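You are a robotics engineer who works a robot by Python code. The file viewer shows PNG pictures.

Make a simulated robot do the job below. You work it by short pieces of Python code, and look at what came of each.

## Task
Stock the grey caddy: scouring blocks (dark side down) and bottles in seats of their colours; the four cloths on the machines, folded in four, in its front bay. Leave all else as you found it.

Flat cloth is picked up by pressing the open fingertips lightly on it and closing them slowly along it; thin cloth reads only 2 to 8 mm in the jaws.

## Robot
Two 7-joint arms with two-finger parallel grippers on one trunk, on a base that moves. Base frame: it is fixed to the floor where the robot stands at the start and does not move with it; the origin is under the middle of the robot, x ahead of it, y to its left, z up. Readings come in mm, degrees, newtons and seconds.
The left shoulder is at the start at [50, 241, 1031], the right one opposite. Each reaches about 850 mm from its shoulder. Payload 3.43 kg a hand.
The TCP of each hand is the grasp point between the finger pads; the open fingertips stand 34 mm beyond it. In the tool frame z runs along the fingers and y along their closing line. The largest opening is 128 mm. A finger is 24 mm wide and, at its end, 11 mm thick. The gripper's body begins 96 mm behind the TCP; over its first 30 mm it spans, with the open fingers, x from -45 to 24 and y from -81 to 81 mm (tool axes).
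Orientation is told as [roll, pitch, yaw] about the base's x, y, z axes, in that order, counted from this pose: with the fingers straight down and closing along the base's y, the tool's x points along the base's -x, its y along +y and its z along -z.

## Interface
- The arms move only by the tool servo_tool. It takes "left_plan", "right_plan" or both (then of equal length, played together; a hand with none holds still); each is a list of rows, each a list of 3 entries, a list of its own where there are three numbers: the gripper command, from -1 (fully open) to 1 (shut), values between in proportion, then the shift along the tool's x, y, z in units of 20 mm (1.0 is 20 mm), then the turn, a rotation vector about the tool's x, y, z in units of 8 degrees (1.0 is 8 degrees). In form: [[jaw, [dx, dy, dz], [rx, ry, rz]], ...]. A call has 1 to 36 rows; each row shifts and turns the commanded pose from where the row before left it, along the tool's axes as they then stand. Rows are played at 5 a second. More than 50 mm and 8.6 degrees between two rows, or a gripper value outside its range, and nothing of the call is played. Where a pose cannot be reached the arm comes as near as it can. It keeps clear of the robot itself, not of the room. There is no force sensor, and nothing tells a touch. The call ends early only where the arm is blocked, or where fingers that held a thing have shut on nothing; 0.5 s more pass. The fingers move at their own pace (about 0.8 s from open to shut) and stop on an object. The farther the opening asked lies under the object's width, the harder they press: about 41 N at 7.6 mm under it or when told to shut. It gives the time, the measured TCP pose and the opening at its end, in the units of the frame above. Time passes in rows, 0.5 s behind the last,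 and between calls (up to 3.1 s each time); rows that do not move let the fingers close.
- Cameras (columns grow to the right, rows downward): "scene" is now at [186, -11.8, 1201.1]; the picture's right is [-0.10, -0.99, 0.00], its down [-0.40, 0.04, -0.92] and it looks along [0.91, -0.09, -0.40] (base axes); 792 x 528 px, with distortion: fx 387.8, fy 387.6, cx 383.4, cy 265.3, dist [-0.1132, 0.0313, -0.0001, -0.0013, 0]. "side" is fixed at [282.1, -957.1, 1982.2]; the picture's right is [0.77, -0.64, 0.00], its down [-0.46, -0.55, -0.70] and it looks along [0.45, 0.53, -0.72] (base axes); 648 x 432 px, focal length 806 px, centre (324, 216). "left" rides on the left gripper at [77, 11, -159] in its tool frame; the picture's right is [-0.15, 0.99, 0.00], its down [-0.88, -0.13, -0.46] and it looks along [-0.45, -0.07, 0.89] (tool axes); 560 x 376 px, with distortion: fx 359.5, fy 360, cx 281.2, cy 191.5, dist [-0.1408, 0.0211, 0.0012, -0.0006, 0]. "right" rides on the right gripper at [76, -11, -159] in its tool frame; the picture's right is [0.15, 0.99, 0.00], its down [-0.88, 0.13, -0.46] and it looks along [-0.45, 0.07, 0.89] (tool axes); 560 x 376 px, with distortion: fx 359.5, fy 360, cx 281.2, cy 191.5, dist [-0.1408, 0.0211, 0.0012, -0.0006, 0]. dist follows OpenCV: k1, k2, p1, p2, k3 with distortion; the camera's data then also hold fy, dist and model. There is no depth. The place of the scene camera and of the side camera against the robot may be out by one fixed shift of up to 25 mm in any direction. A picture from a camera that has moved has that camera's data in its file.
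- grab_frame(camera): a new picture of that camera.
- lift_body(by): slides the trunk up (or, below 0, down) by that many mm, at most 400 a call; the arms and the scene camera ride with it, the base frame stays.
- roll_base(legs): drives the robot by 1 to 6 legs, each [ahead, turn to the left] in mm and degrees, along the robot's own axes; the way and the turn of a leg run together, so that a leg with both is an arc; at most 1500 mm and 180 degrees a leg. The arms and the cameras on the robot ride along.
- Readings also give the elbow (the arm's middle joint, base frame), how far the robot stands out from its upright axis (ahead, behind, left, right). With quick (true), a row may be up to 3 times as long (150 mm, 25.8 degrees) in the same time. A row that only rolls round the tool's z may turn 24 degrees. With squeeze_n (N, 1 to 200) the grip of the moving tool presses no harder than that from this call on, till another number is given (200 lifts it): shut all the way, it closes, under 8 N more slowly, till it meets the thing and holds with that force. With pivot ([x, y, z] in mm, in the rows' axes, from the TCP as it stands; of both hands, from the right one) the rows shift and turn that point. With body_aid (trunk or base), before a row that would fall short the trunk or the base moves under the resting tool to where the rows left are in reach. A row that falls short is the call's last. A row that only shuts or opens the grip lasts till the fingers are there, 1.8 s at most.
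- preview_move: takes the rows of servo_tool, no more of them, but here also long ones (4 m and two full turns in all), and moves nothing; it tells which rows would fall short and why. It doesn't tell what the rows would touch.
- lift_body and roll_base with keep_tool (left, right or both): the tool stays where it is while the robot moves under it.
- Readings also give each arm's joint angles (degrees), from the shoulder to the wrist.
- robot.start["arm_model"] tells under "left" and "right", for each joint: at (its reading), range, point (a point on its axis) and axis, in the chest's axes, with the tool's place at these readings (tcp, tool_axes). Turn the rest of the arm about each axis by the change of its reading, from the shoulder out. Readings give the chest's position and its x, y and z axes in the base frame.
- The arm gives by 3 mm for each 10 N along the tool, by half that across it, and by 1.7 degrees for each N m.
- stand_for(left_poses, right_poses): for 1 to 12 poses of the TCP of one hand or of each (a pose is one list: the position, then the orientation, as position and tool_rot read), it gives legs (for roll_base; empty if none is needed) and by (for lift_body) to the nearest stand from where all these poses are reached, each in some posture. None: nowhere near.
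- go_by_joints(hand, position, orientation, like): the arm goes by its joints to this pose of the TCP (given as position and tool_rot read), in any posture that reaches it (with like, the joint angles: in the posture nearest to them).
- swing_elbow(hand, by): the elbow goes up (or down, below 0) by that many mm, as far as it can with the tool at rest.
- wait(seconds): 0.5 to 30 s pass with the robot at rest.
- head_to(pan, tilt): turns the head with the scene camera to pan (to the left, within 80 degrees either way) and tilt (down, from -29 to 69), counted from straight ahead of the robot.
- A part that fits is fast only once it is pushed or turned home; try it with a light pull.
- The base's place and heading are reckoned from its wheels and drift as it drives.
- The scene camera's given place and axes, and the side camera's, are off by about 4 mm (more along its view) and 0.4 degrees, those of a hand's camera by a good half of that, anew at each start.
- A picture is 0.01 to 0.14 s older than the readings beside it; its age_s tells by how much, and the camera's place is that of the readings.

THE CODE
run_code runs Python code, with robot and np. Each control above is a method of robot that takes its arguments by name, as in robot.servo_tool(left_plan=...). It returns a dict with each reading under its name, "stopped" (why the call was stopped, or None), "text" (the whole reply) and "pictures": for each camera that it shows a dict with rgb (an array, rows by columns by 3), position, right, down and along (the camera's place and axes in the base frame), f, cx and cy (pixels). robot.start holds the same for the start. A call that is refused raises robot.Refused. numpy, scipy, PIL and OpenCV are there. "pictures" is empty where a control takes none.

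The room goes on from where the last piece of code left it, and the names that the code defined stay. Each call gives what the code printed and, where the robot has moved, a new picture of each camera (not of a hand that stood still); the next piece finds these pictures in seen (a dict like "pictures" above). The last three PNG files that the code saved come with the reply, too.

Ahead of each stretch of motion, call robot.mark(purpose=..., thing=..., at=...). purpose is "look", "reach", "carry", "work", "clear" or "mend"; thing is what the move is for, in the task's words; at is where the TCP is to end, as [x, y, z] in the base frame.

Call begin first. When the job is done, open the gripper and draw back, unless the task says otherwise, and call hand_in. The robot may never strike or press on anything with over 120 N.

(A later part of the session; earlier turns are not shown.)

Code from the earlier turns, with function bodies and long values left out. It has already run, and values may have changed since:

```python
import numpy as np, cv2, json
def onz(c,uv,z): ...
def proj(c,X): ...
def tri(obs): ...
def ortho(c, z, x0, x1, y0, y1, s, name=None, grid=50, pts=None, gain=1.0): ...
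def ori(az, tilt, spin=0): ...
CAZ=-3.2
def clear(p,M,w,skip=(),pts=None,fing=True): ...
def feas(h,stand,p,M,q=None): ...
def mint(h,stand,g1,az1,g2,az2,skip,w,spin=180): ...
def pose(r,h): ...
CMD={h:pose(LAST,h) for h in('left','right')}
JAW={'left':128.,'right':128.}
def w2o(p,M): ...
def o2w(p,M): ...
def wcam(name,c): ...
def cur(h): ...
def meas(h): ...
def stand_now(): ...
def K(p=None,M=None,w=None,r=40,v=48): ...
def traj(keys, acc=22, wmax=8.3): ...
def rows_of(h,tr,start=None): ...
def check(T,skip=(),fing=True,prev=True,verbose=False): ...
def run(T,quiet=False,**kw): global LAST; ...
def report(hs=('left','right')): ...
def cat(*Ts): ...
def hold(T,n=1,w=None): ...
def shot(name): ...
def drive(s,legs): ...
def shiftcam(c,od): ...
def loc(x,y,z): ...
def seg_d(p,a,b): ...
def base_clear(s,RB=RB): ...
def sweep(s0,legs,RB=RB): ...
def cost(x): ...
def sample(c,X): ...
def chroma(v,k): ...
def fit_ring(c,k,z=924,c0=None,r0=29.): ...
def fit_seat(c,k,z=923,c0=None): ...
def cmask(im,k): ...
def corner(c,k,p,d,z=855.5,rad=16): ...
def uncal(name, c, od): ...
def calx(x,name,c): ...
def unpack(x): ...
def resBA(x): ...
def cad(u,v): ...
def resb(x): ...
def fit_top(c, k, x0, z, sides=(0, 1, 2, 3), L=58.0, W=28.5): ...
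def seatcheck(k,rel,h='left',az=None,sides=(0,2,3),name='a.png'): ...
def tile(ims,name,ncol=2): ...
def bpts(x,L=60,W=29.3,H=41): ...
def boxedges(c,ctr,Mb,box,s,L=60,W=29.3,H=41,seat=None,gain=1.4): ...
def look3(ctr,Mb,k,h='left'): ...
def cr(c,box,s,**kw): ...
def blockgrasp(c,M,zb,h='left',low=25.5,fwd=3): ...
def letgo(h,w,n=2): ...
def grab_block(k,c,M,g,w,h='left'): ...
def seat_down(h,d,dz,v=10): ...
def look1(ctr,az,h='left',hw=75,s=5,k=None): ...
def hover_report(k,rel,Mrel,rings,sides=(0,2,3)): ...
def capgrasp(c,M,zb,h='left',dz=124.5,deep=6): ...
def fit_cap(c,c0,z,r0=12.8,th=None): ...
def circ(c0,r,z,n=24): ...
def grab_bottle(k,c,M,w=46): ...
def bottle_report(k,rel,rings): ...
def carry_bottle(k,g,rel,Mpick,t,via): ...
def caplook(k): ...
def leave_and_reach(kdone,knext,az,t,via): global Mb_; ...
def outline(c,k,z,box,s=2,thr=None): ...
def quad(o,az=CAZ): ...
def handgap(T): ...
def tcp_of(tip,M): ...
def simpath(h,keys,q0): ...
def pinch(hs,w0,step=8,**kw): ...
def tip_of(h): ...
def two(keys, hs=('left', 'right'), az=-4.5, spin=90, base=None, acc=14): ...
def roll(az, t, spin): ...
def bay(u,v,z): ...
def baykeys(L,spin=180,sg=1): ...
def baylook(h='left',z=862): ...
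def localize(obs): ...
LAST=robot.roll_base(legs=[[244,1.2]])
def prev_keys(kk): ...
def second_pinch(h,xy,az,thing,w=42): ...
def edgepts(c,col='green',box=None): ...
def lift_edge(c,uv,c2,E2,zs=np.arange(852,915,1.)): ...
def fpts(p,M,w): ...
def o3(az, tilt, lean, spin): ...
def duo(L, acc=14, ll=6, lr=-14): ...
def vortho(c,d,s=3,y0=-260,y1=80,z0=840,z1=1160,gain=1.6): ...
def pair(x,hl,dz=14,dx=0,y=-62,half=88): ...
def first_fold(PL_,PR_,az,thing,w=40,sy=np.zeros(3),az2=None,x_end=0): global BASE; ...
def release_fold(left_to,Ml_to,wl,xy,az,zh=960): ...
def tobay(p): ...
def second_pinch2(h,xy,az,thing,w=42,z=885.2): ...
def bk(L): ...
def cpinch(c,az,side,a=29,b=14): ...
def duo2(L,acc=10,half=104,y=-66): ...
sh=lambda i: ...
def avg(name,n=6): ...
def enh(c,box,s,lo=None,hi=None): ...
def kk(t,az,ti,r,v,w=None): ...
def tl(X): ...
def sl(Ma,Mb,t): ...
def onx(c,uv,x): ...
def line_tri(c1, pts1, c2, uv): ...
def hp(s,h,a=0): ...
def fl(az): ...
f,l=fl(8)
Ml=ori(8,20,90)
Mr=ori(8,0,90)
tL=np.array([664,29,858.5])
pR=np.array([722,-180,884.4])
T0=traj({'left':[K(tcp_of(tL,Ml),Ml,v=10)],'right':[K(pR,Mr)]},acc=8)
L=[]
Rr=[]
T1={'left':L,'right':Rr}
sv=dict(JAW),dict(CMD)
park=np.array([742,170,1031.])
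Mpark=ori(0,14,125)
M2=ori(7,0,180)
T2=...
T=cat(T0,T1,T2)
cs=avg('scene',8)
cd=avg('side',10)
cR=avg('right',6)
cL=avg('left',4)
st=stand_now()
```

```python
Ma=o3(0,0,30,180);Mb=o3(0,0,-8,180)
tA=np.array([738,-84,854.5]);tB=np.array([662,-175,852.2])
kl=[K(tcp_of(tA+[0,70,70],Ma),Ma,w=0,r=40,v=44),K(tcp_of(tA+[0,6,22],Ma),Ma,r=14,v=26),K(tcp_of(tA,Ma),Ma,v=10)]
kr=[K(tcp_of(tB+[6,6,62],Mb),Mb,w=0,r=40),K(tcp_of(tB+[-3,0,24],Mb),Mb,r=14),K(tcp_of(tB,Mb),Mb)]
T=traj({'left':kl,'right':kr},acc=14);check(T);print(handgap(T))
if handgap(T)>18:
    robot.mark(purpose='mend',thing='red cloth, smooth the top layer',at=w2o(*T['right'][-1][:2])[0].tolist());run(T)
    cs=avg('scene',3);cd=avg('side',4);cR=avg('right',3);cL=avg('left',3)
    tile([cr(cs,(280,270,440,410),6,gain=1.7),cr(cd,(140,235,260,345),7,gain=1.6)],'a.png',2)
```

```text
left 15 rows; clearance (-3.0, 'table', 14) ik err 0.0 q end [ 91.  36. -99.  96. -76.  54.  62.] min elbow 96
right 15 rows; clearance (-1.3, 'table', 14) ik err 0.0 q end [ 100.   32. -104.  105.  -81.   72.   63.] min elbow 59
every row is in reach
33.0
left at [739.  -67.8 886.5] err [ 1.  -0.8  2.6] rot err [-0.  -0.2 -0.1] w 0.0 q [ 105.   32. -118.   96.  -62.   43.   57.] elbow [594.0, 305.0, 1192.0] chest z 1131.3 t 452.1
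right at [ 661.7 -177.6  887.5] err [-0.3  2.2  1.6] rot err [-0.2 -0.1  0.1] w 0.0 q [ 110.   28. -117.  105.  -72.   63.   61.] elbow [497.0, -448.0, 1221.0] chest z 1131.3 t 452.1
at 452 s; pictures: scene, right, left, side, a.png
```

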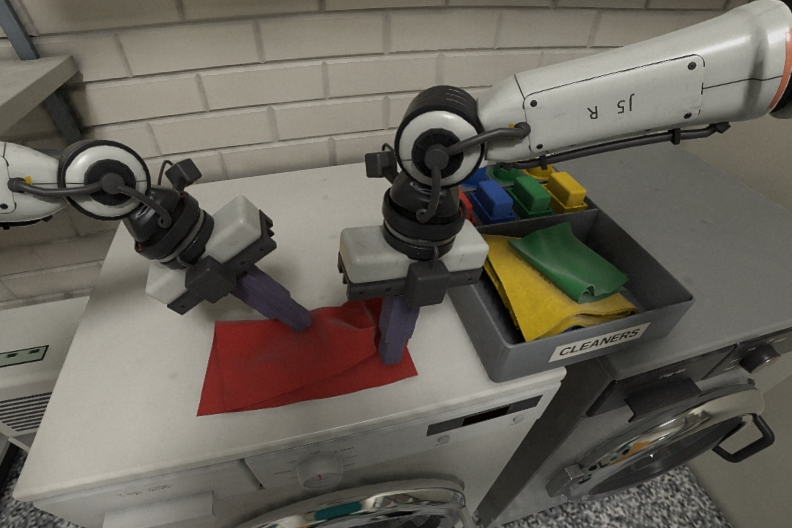

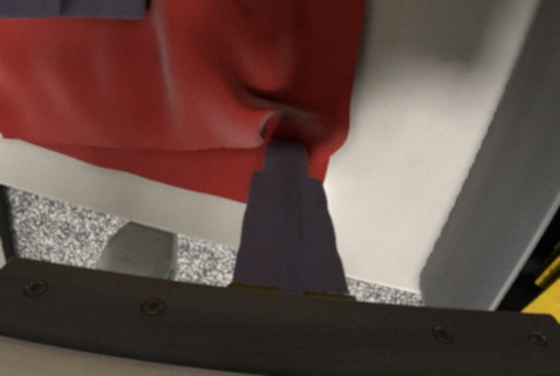

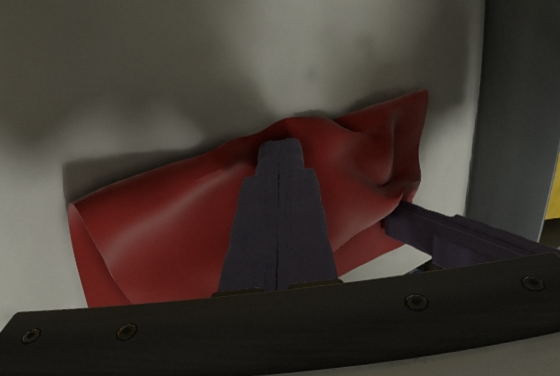

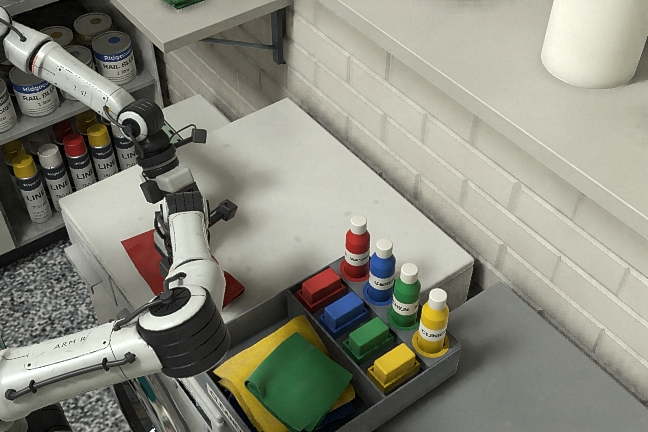

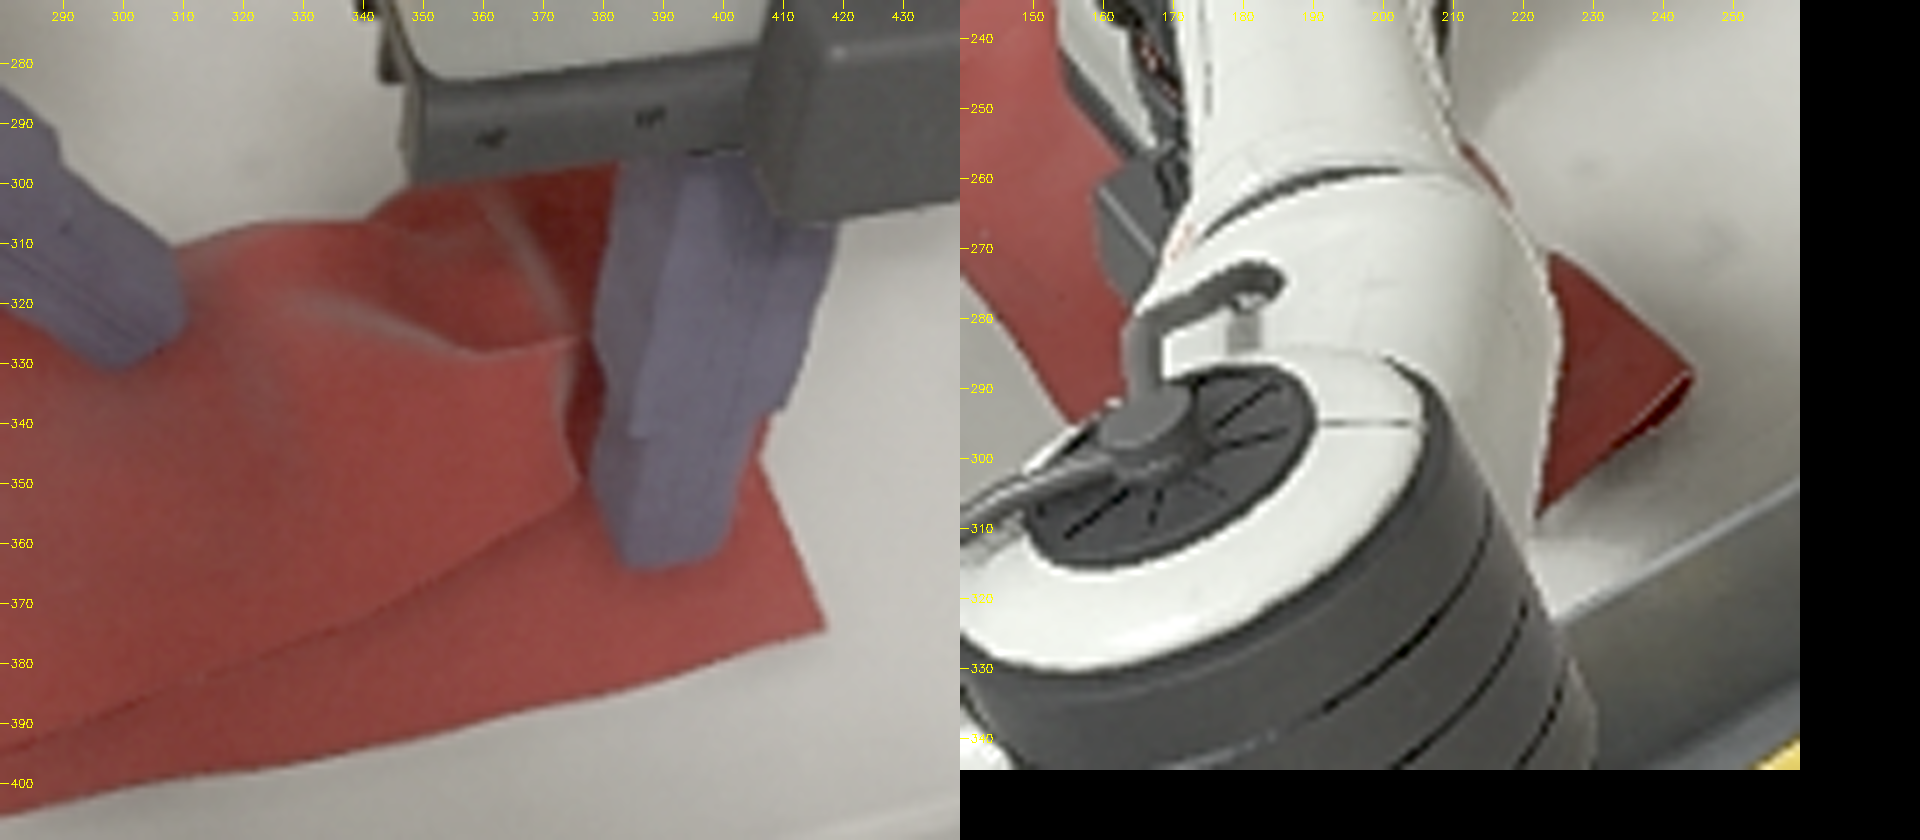

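```python
pr,Mr=cur('right')
T=traj({'right':[K(pr+[-24,-15,0],Mr,v=7)]},acc=6)
robot.mark(purpose='mend',thing='red cloth, smooth the top layer',at=w2o(*T['right'][-1][:2])[0].tolist());run(T)
cs=avg('scene',4);cR=avg('right',3);cL=avg('left',3)
tile([cr(cs,(180,280,440,430),5,gain=1.7)],'a.png',1)
tile([ortho(cs,855,600,800,-240,80,3,gain=1.5),ortho(cR,855,600,800,-240,80,3,gain=1.7)],'b.png',2)
```

```text
right at [ 637.6 -193.3  887.5] err [-0.4  1.4  1.6] rot err [-0.2 -0.2  0. ] w 0.0 q [ 112.   32. -118.  111.  -74.   62.   63.] elbow [482.0, -468.0, 1224.0] chest z 1131.1 t 453.4
at 454 s; pictures: scene, right, side, a.png, b.png
```

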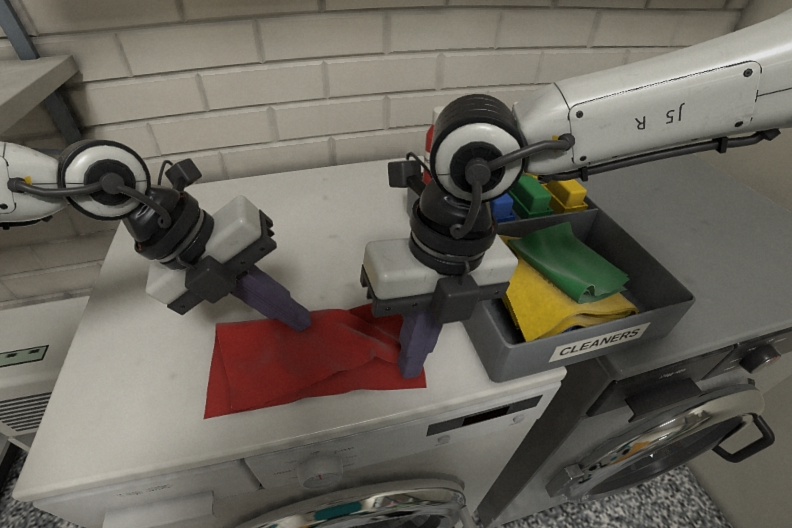

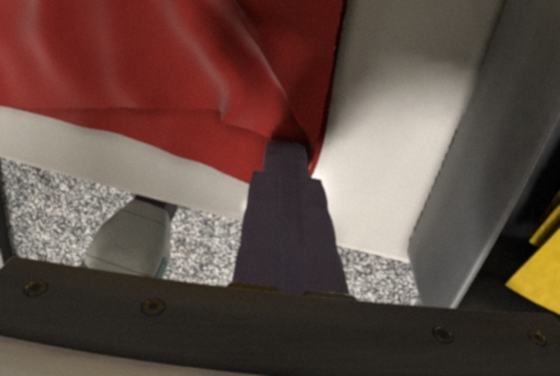

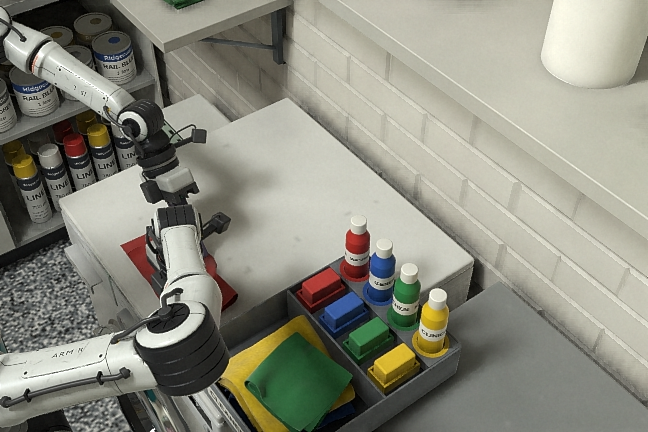

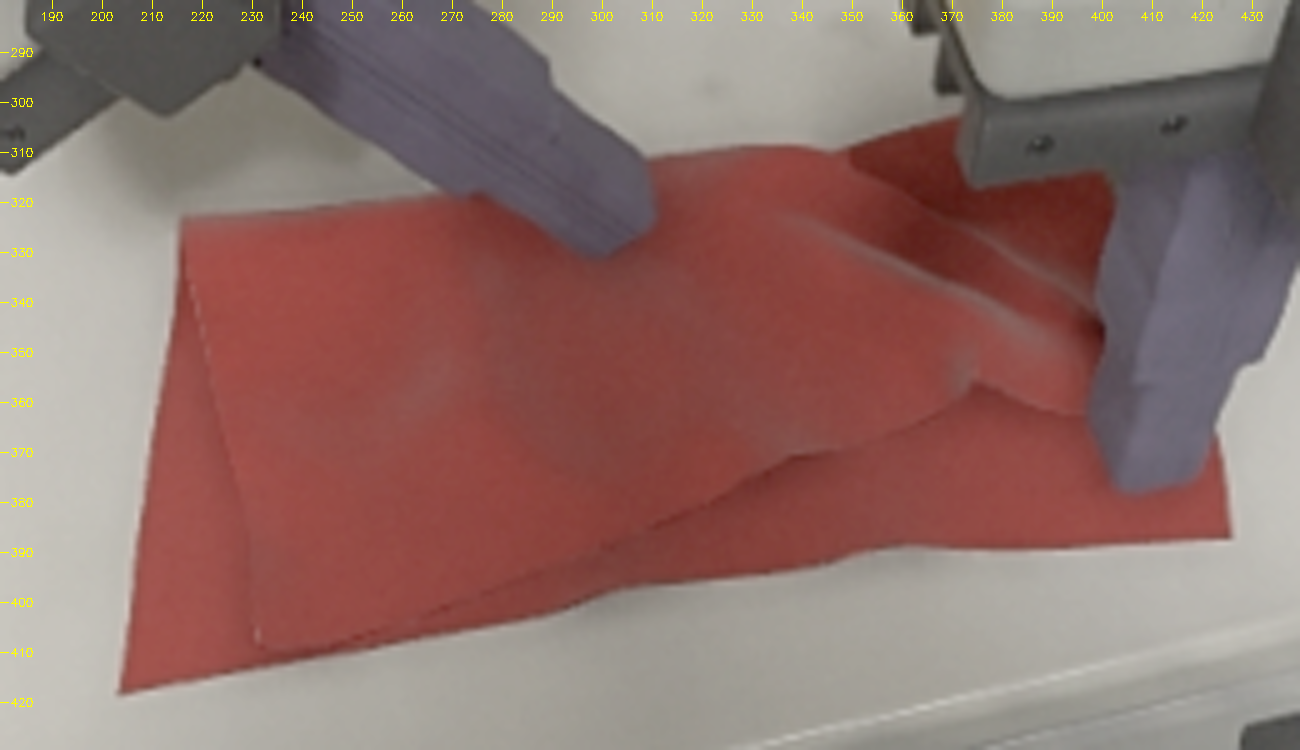

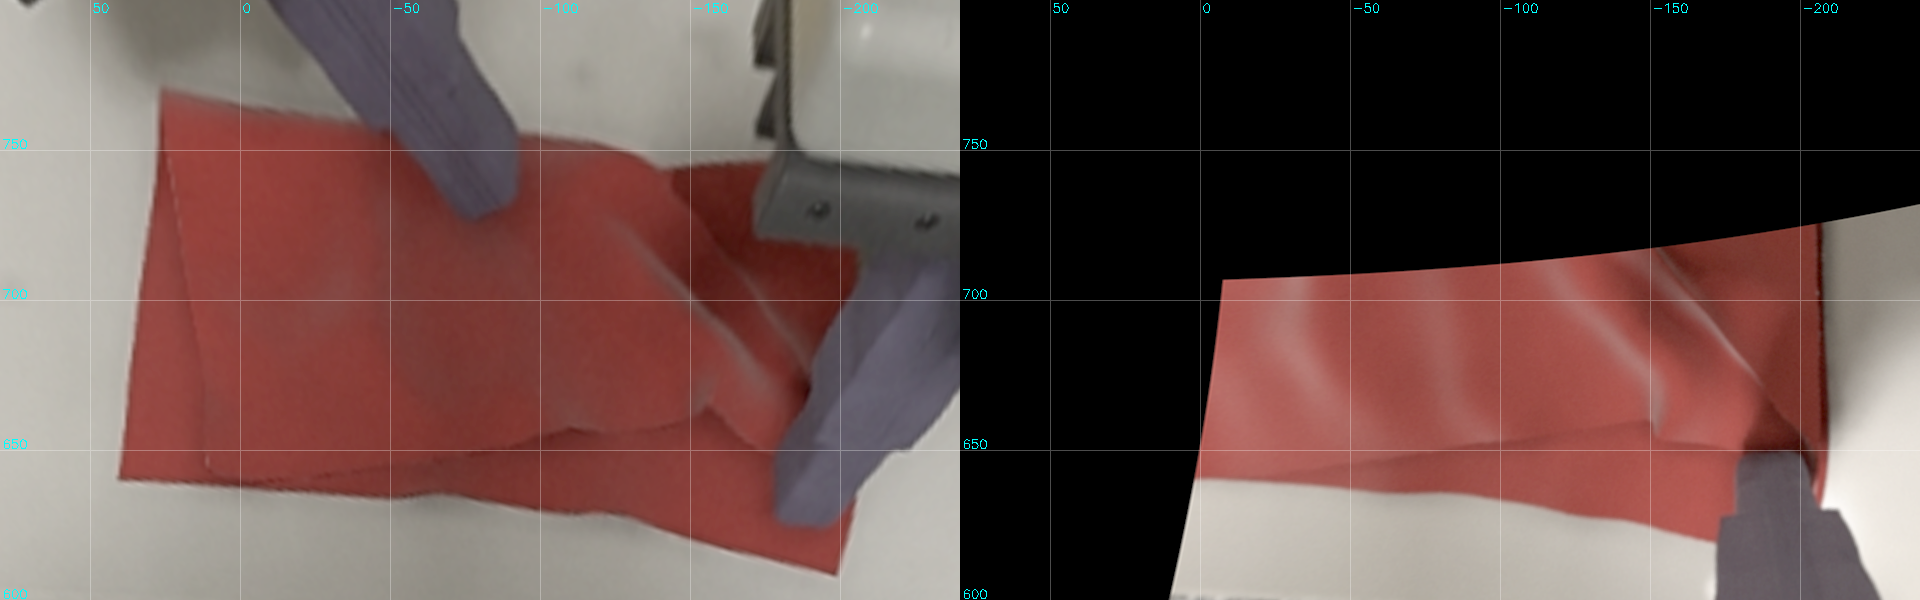

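```python
tC=np.array([658,-8,855.2])
T=traj({'left':[K(tcp_of(tA+[-4,4,26],Ma),Ma,r=14,v=20),K(tcp_of(tC+[4,-4,26],Ma),Ma,r=16,v=28),K(tcp_of(tC,Ma),Ma,r=1,v=9),K(tcp_of(tC+[-1,27,0],Ma),Ma,v=7)]},acc=12)
check(T);T2=dict(T);T2['right']=[(*cur('right'),0)]*len(T['left']);print(handgap(T2))
if handgap(T2)>18:
    robot.mark(purpose='mend',thing='red cloth, smooth the top layer',at=w2o(*T['left'][-1][:2])[0].tolist());run(T)
    cs=avg('scene',4);cR=avg('right',3);cL=avg('left',3)
    tile([ortho(cs,855,590,800,-240,80,3,gain=1.5),ortho(cL,855,590,800,-240,80,3,gain=1.9)],'a.png',2)
```

```text
left 13 rows; clearance (-2.3, 'table', 9) ik err 0.0 q end [  93.   60. -102.  121.  -80.   54.   63.] min elbow 97
every row is in reach
57.0
left at [657.4  34.4 887.1] err [ 0.4 -1.6  2.5] rot err [-0.4 -0.3 -0.1] w 0.0 q [ 113.   55. -126.  121.  -71.   42.   59.] elbow [522.0, 411.0, 1197.0] chest z 1131.1 t 456.7
at 457 s; pictures: scene, left, side, a.png
```

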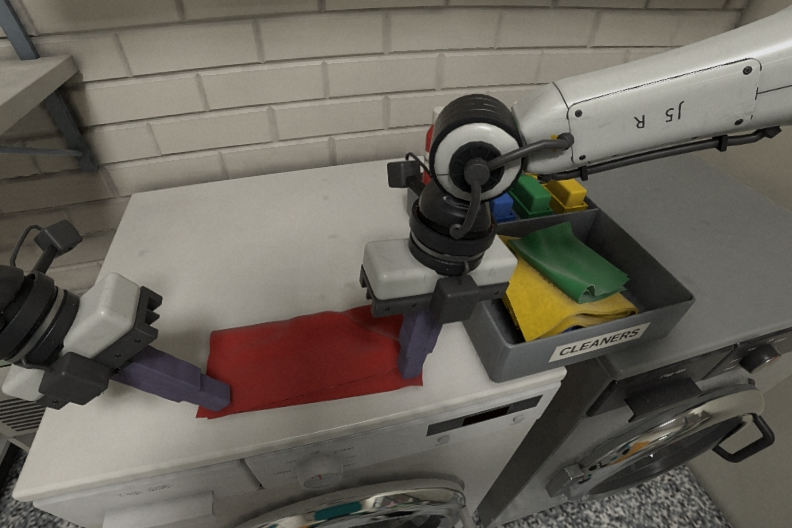

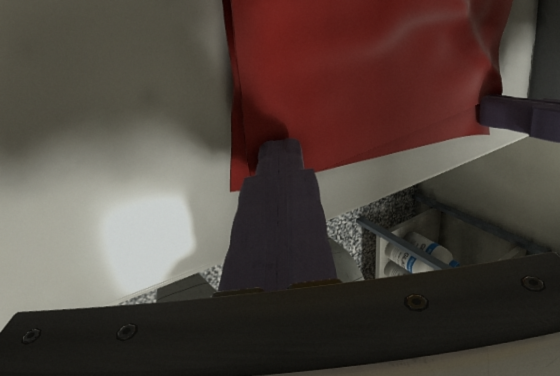

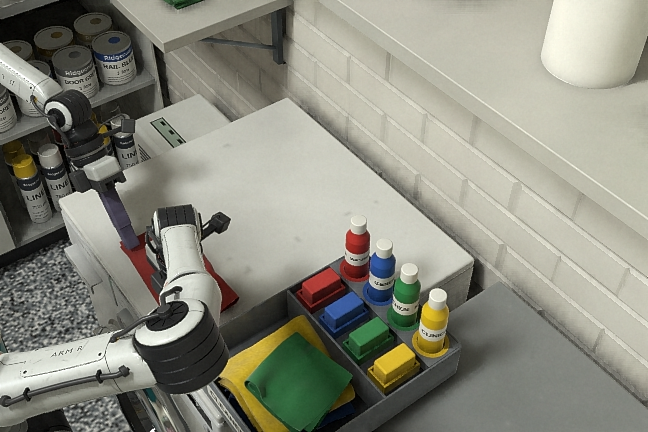

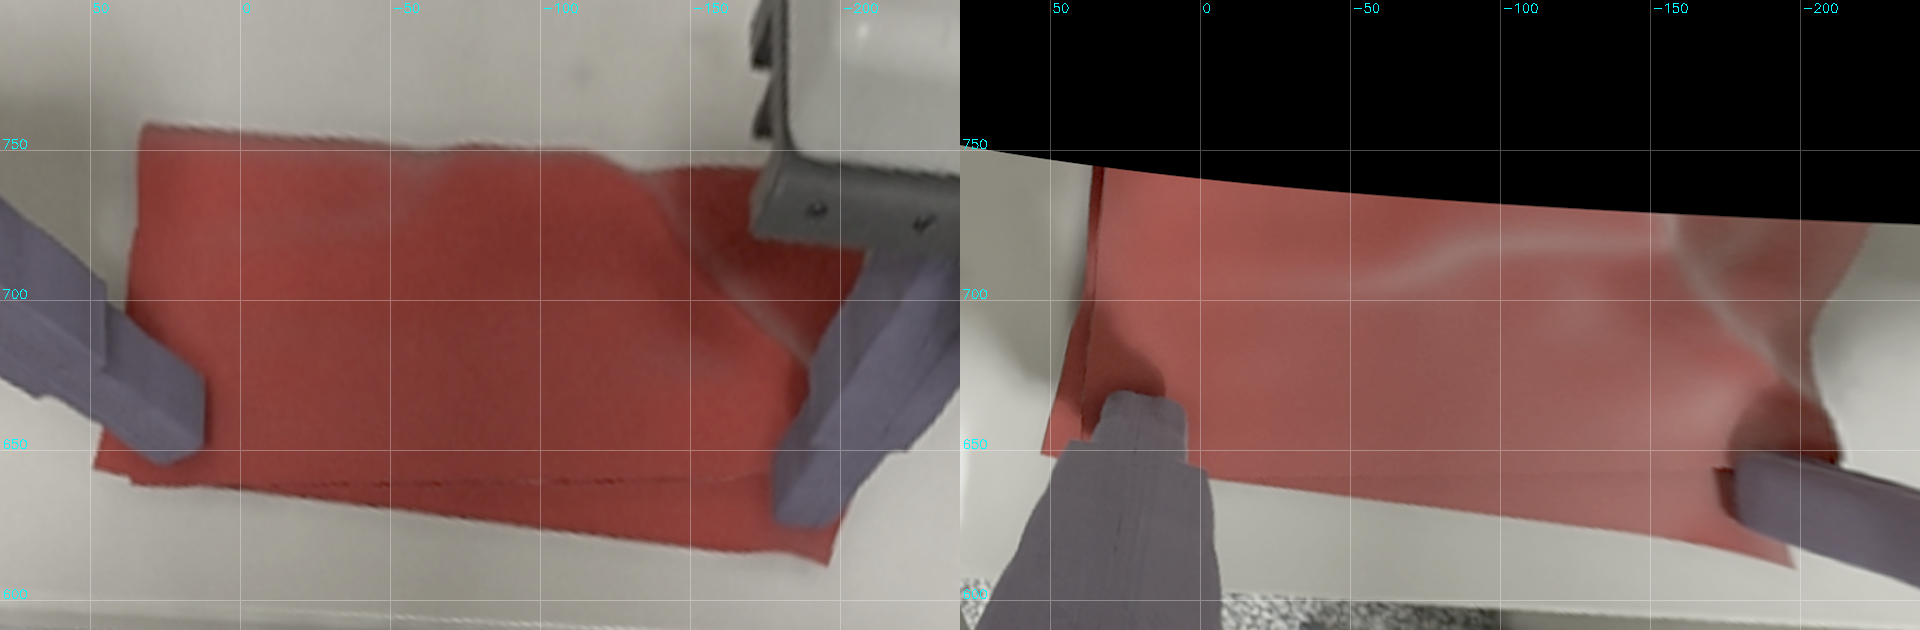

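```python
pl,Ml=cur('left');pr,Mr=cur('right');M2=ori(-5,0,180)
T=traj({'left':[K(pl+[0,10,45],Ml,r=30,v=30),K(park,Mpark,w=60,v=46)],'right':[K(pr+[4,4,48],Mr,r=30),K([738,-86,940],M2,w=50)]},acc=14)
check(T);print(handgap(T))
if handgap(T)>18:
    robot.mark(purpose='reach',thing='red cloth, middle of the fold',at=w2o(np.array([738,-86,940.]),M2)[0].tolist());run(T)
    cs=avg('scene',6);cd=avg('side',6);cR=avg('right',6)
    tile([ortho(cs,855,590,800,-240,80,3,gain=1.5),ortho(cR,855,590,800,-240,80,3,gain=1.7)],'a.png',2)
    tile([cr(cs,(185,280,440,430),4,gain=1.7),cr(cR,(90,60,490,290),2.6,gain=1.8)],'b.png',2)
```

```text
left 13 rows; clearance (7.1, 'table', 0) ik err 0.0 q end [ 117.   57. -100.  110.  -84.   91.    4.] min elbow 110
right 13 rows; clearance (8.7, 'table', 0) ik err 0.0 q end [ 105.    4. -103.   72.  -72.   83.   63.] min elbow 72
every row is in reach
96.0
left at [ 743.   169.3 1031.9] err [ 1.  -0.7  0.9] rot err [-0.1  0.2  0.1] w 61.0 q [ 132.   54. -118.  110.  -77.   82.    2.] elbow [492.0, 414.0, 1254.0] chest z 1131.6 t 459.9
right at [737.5 -84.5 940. ] err [-0.5  1.5  0. ] rot err [-0.  -0.1 -0.1] w 49.0 q [ 110.    2. -112.   72.  -64.   78.   61.] elbow [541.0, -315.0, 1232.0] chest z 1131.6 t 459.9
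at 460 s; pictures: scene, right, left, side, a.png
```

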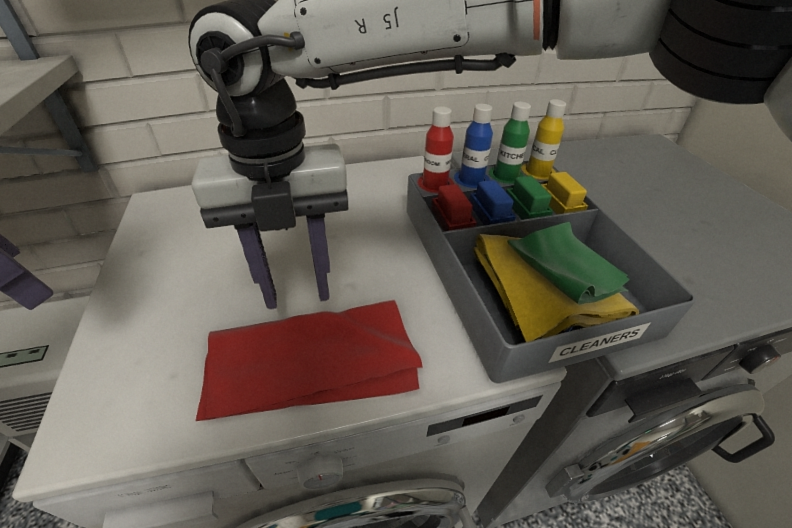

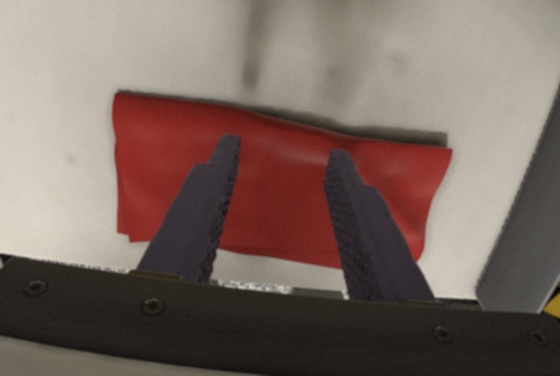

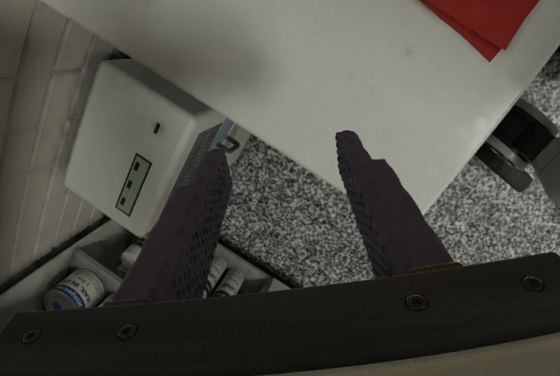

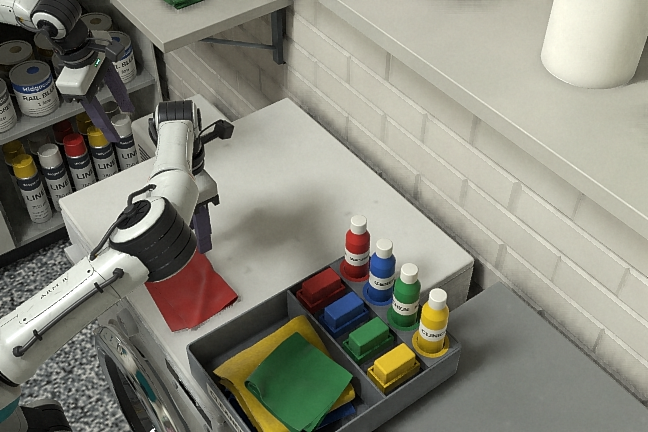

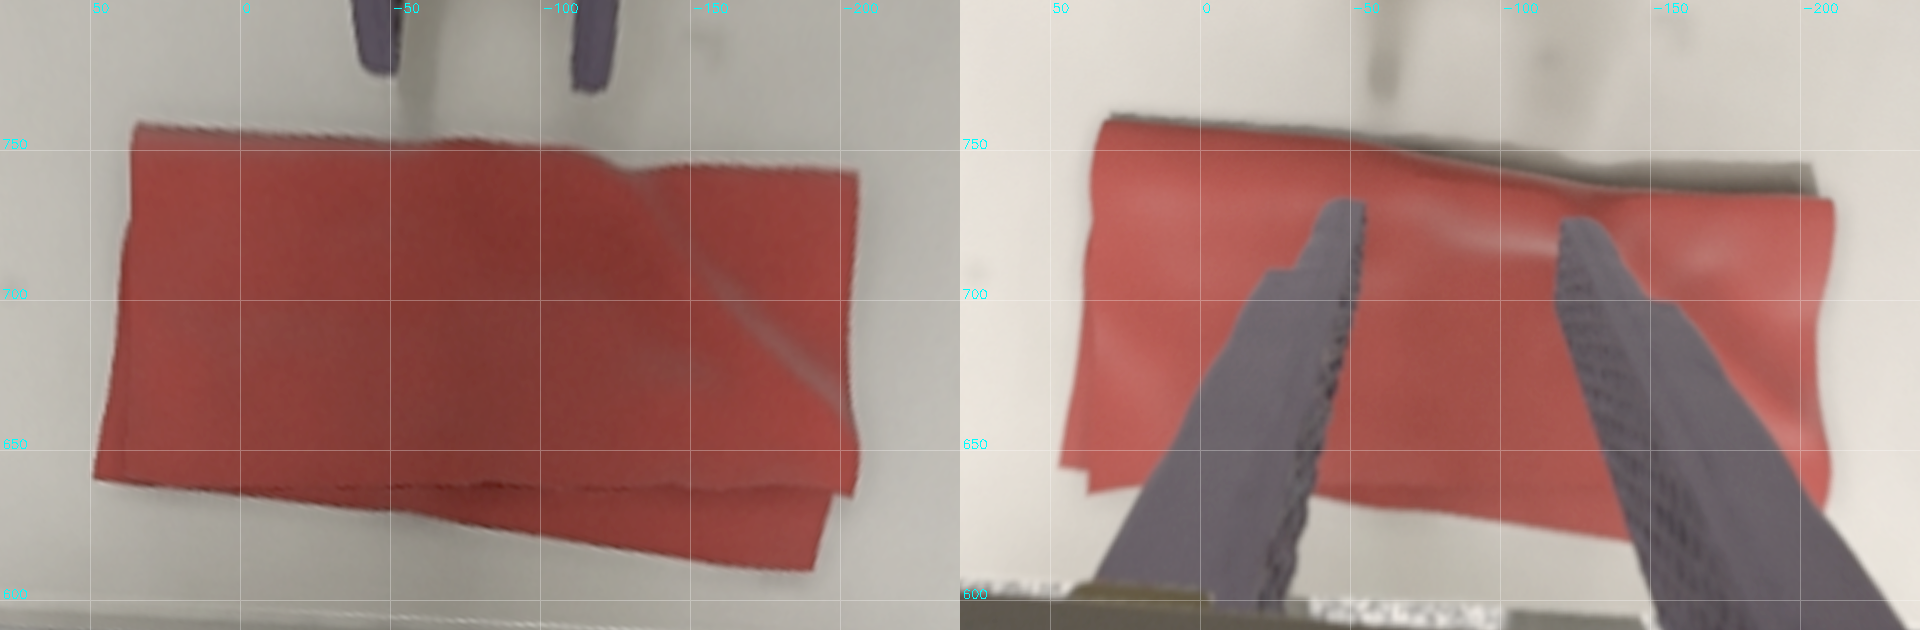

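```python
M2=ori(-7,0,180);P2=np.array([740.5,-87,884.2])
T=traj({'right':[K(P2+[0,0,18],M2,w=50,r=12,v=26),K(P2,M2,w=50,v=10)]},acc=12)
robot.mark(purpose='reach',thing='red cloth, middle of the fold',at=w2o(P2,M2)[0].tolist());run(T)
e=(meas('right')[0]-cur('right')[0])[2];c1=avg('right',3);print(e)
tile([cr(c1,(150,60,420,260),4,gain=1.9),ortho(c1,854,690,790,-150,-20,6,gain=1.9,pts=fpts(*meas('right'),50))],'a.png',2)
```

```text
right at [740.4 -85.6 886.3] err [-0.1  1.4  2.1] rot err [-0.1 -0.1  0. ] w 49.0 q [ 106.    1. -116.   72.  -65.   72.   63.] elbow [548.0, -310.0, 1209.0] chest z 1130.4 t 461.1
2.099999999999909
at 461 s; pictures: scene, right, side
```

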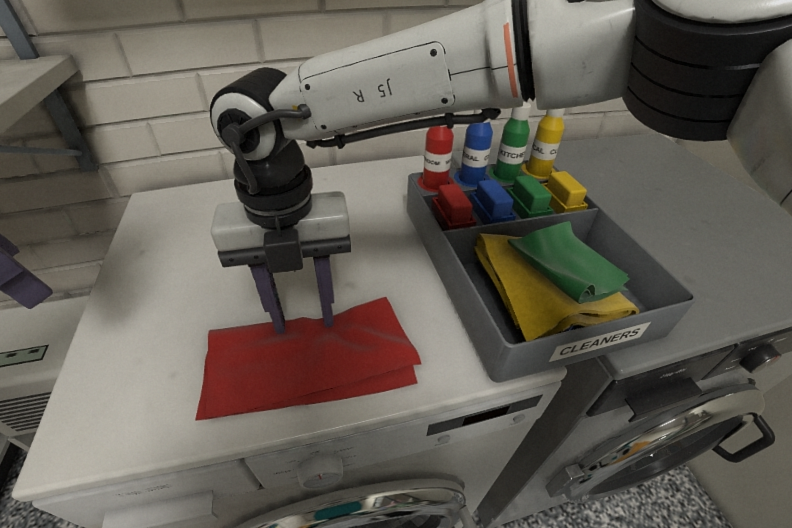

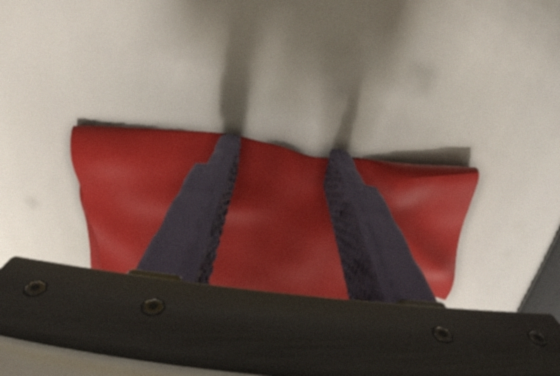

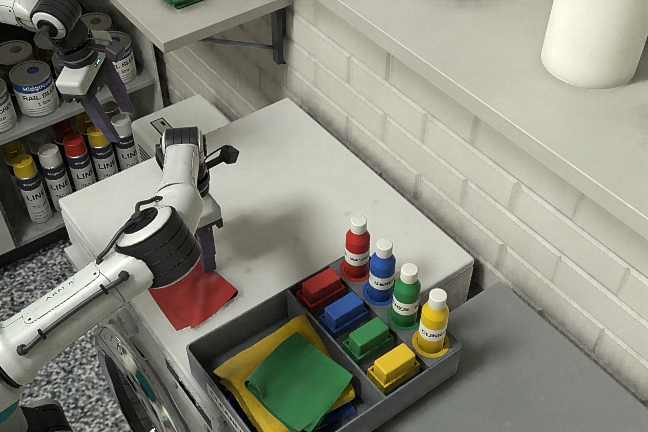

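View /workdir/runs/start0/a.png

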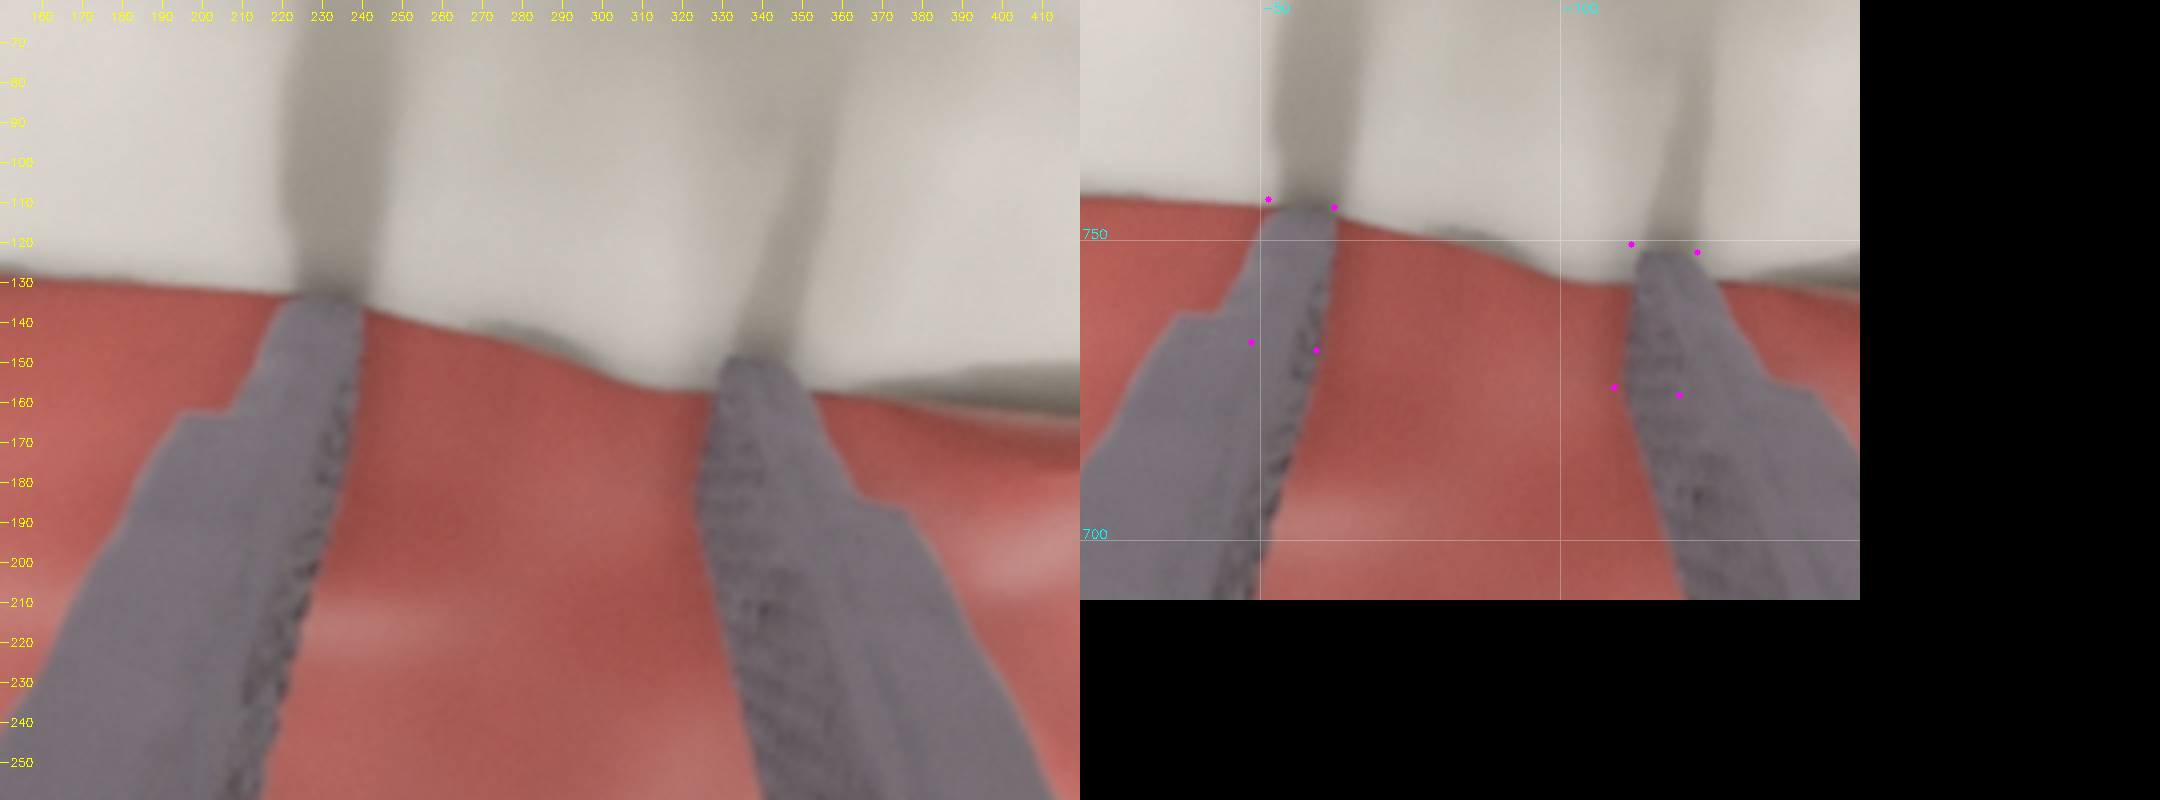

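```python
P3=P2+[4,-.5,0]
robot.mark(purpose='work',thing='red cloth, second fold',at=w2o(P3,M2)[0].tolist())
run({'right':[(P2+[0,0,5],M2,50),(P3+[0,0,5],M2,50),(P3+[0,0,1.5],M2,50),(P3,M2,50)]})
c1=avg('right',2)
e=(meas('right')[0]-cur('right')[0])[2]
if 1.4<e<3.5:pinch(('right',),50,step=7,squeeze_n=35)
cs=avg('scene',4);cR=avg('right',3)
tile([cr(c1,(150,60,420,260),3,gain=1.9),cr(cR,(60,40,500,300),2.4,gain=1.9),cr(cs,(185,280,440,430),4,gain=1.7)],'a.png',2)
```

```text
right at [744.3 -86.  886.2] err [-0.2  1.5  2. ] rot err [-0.1  0.   0. ] w 49.0 q [ 106.    0. -116.   71.  -65.   72.   62.] elbow [549.0, -308.0, 1207.0] chest z 1130.4 t 462.1
right at [744.4 -85.7 886.6] err [-0.1  1.8  2.4] rot err [ 0.1 -0.3 -0.1] w 3.2 q [ 106.    1. -116.   71.  -66.   72.   63.] elbow [548.0, -309.0, 1207.0] chest z 1130.3 t 465.1
at 465 s; pictures: scene, right, side
```

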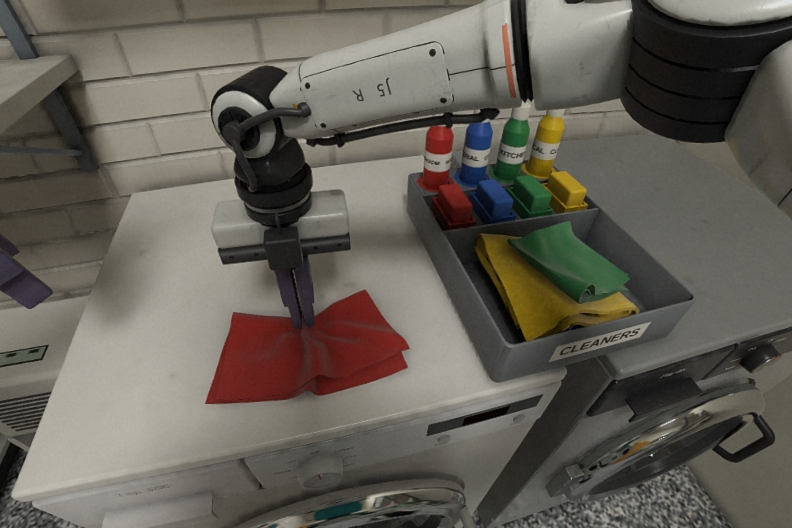

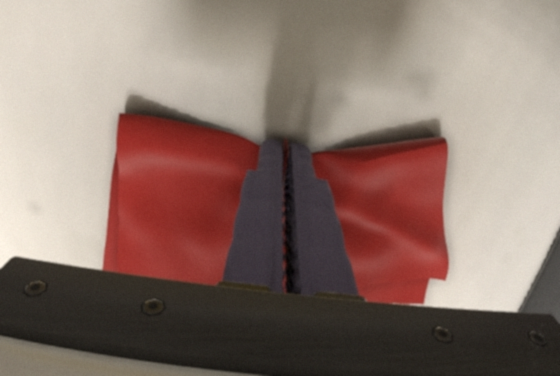

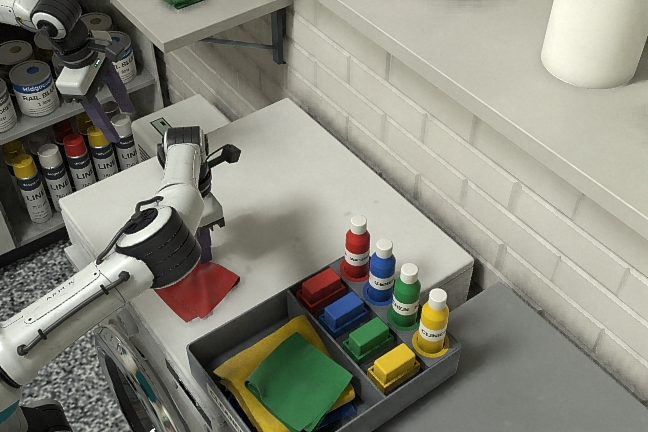

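```python
print(bay(0,0,0),bay(24,205,1018),bay(0,-100,0),bay(60,0,0))
t0=tip_of('right')
s=bay(24,205,1022);Ms=o3(CAZ,35,0,180)
T=traj({'right':[kk(t0+[-12,0,70],-6,8,40,22),kk(t0+[-14,-14,140],-5,24,40,22),K(tcp_of(s,Ms),Ms,v=18)]},acc=8)
check(T)
robot.mark(purpose='work',thing='red cloth, second fold',at=w2o(*T['right'][-1][:2])[0].tolist());run(T)
cs=avg('scene',4);cd=avg('side',4);cR=avg('right',3);cL=avg('left',3)
u=proj(cs,s).astype(int);v=proj(cd,s).astype(int)
tile([cr(cs,(u[0]-80,u[1]-40,u[0]+80,u[1]+170),4,gain=1.7),cr(cd,(v[0]-70,v[1]-30,v[0]+70,v[1]+110),6,gain=1.6),cr(cR,(190,40,390,300),3,gain=1.9)],'a.png',3)
```

```text
[ 681.7 -406.7    0. ] [ 717.1 -203.4 1018. ] [ 676.1 -506.5    0. ] [ 741.6 -410.1    0. ]
right 15 rows; clearance (5.3, 'table', 0) ik err 0.0 q end [ 124.   35. -103.  122.  -98.   77.   85.] min elbow 72
every row is in reach
right at [ 697.5 -200.9 1050. ] err [-0.2  1.4  0.1] rot err [-0.2  0.2 -0.3] w 3.2 q [ 140.   29. -120.  122.  -90.   62.   86.] elbow [418.0, -443.0, 1337.0] chest z 1130.8 t 468.6
at 469 s; pictures: scene, right, side
```

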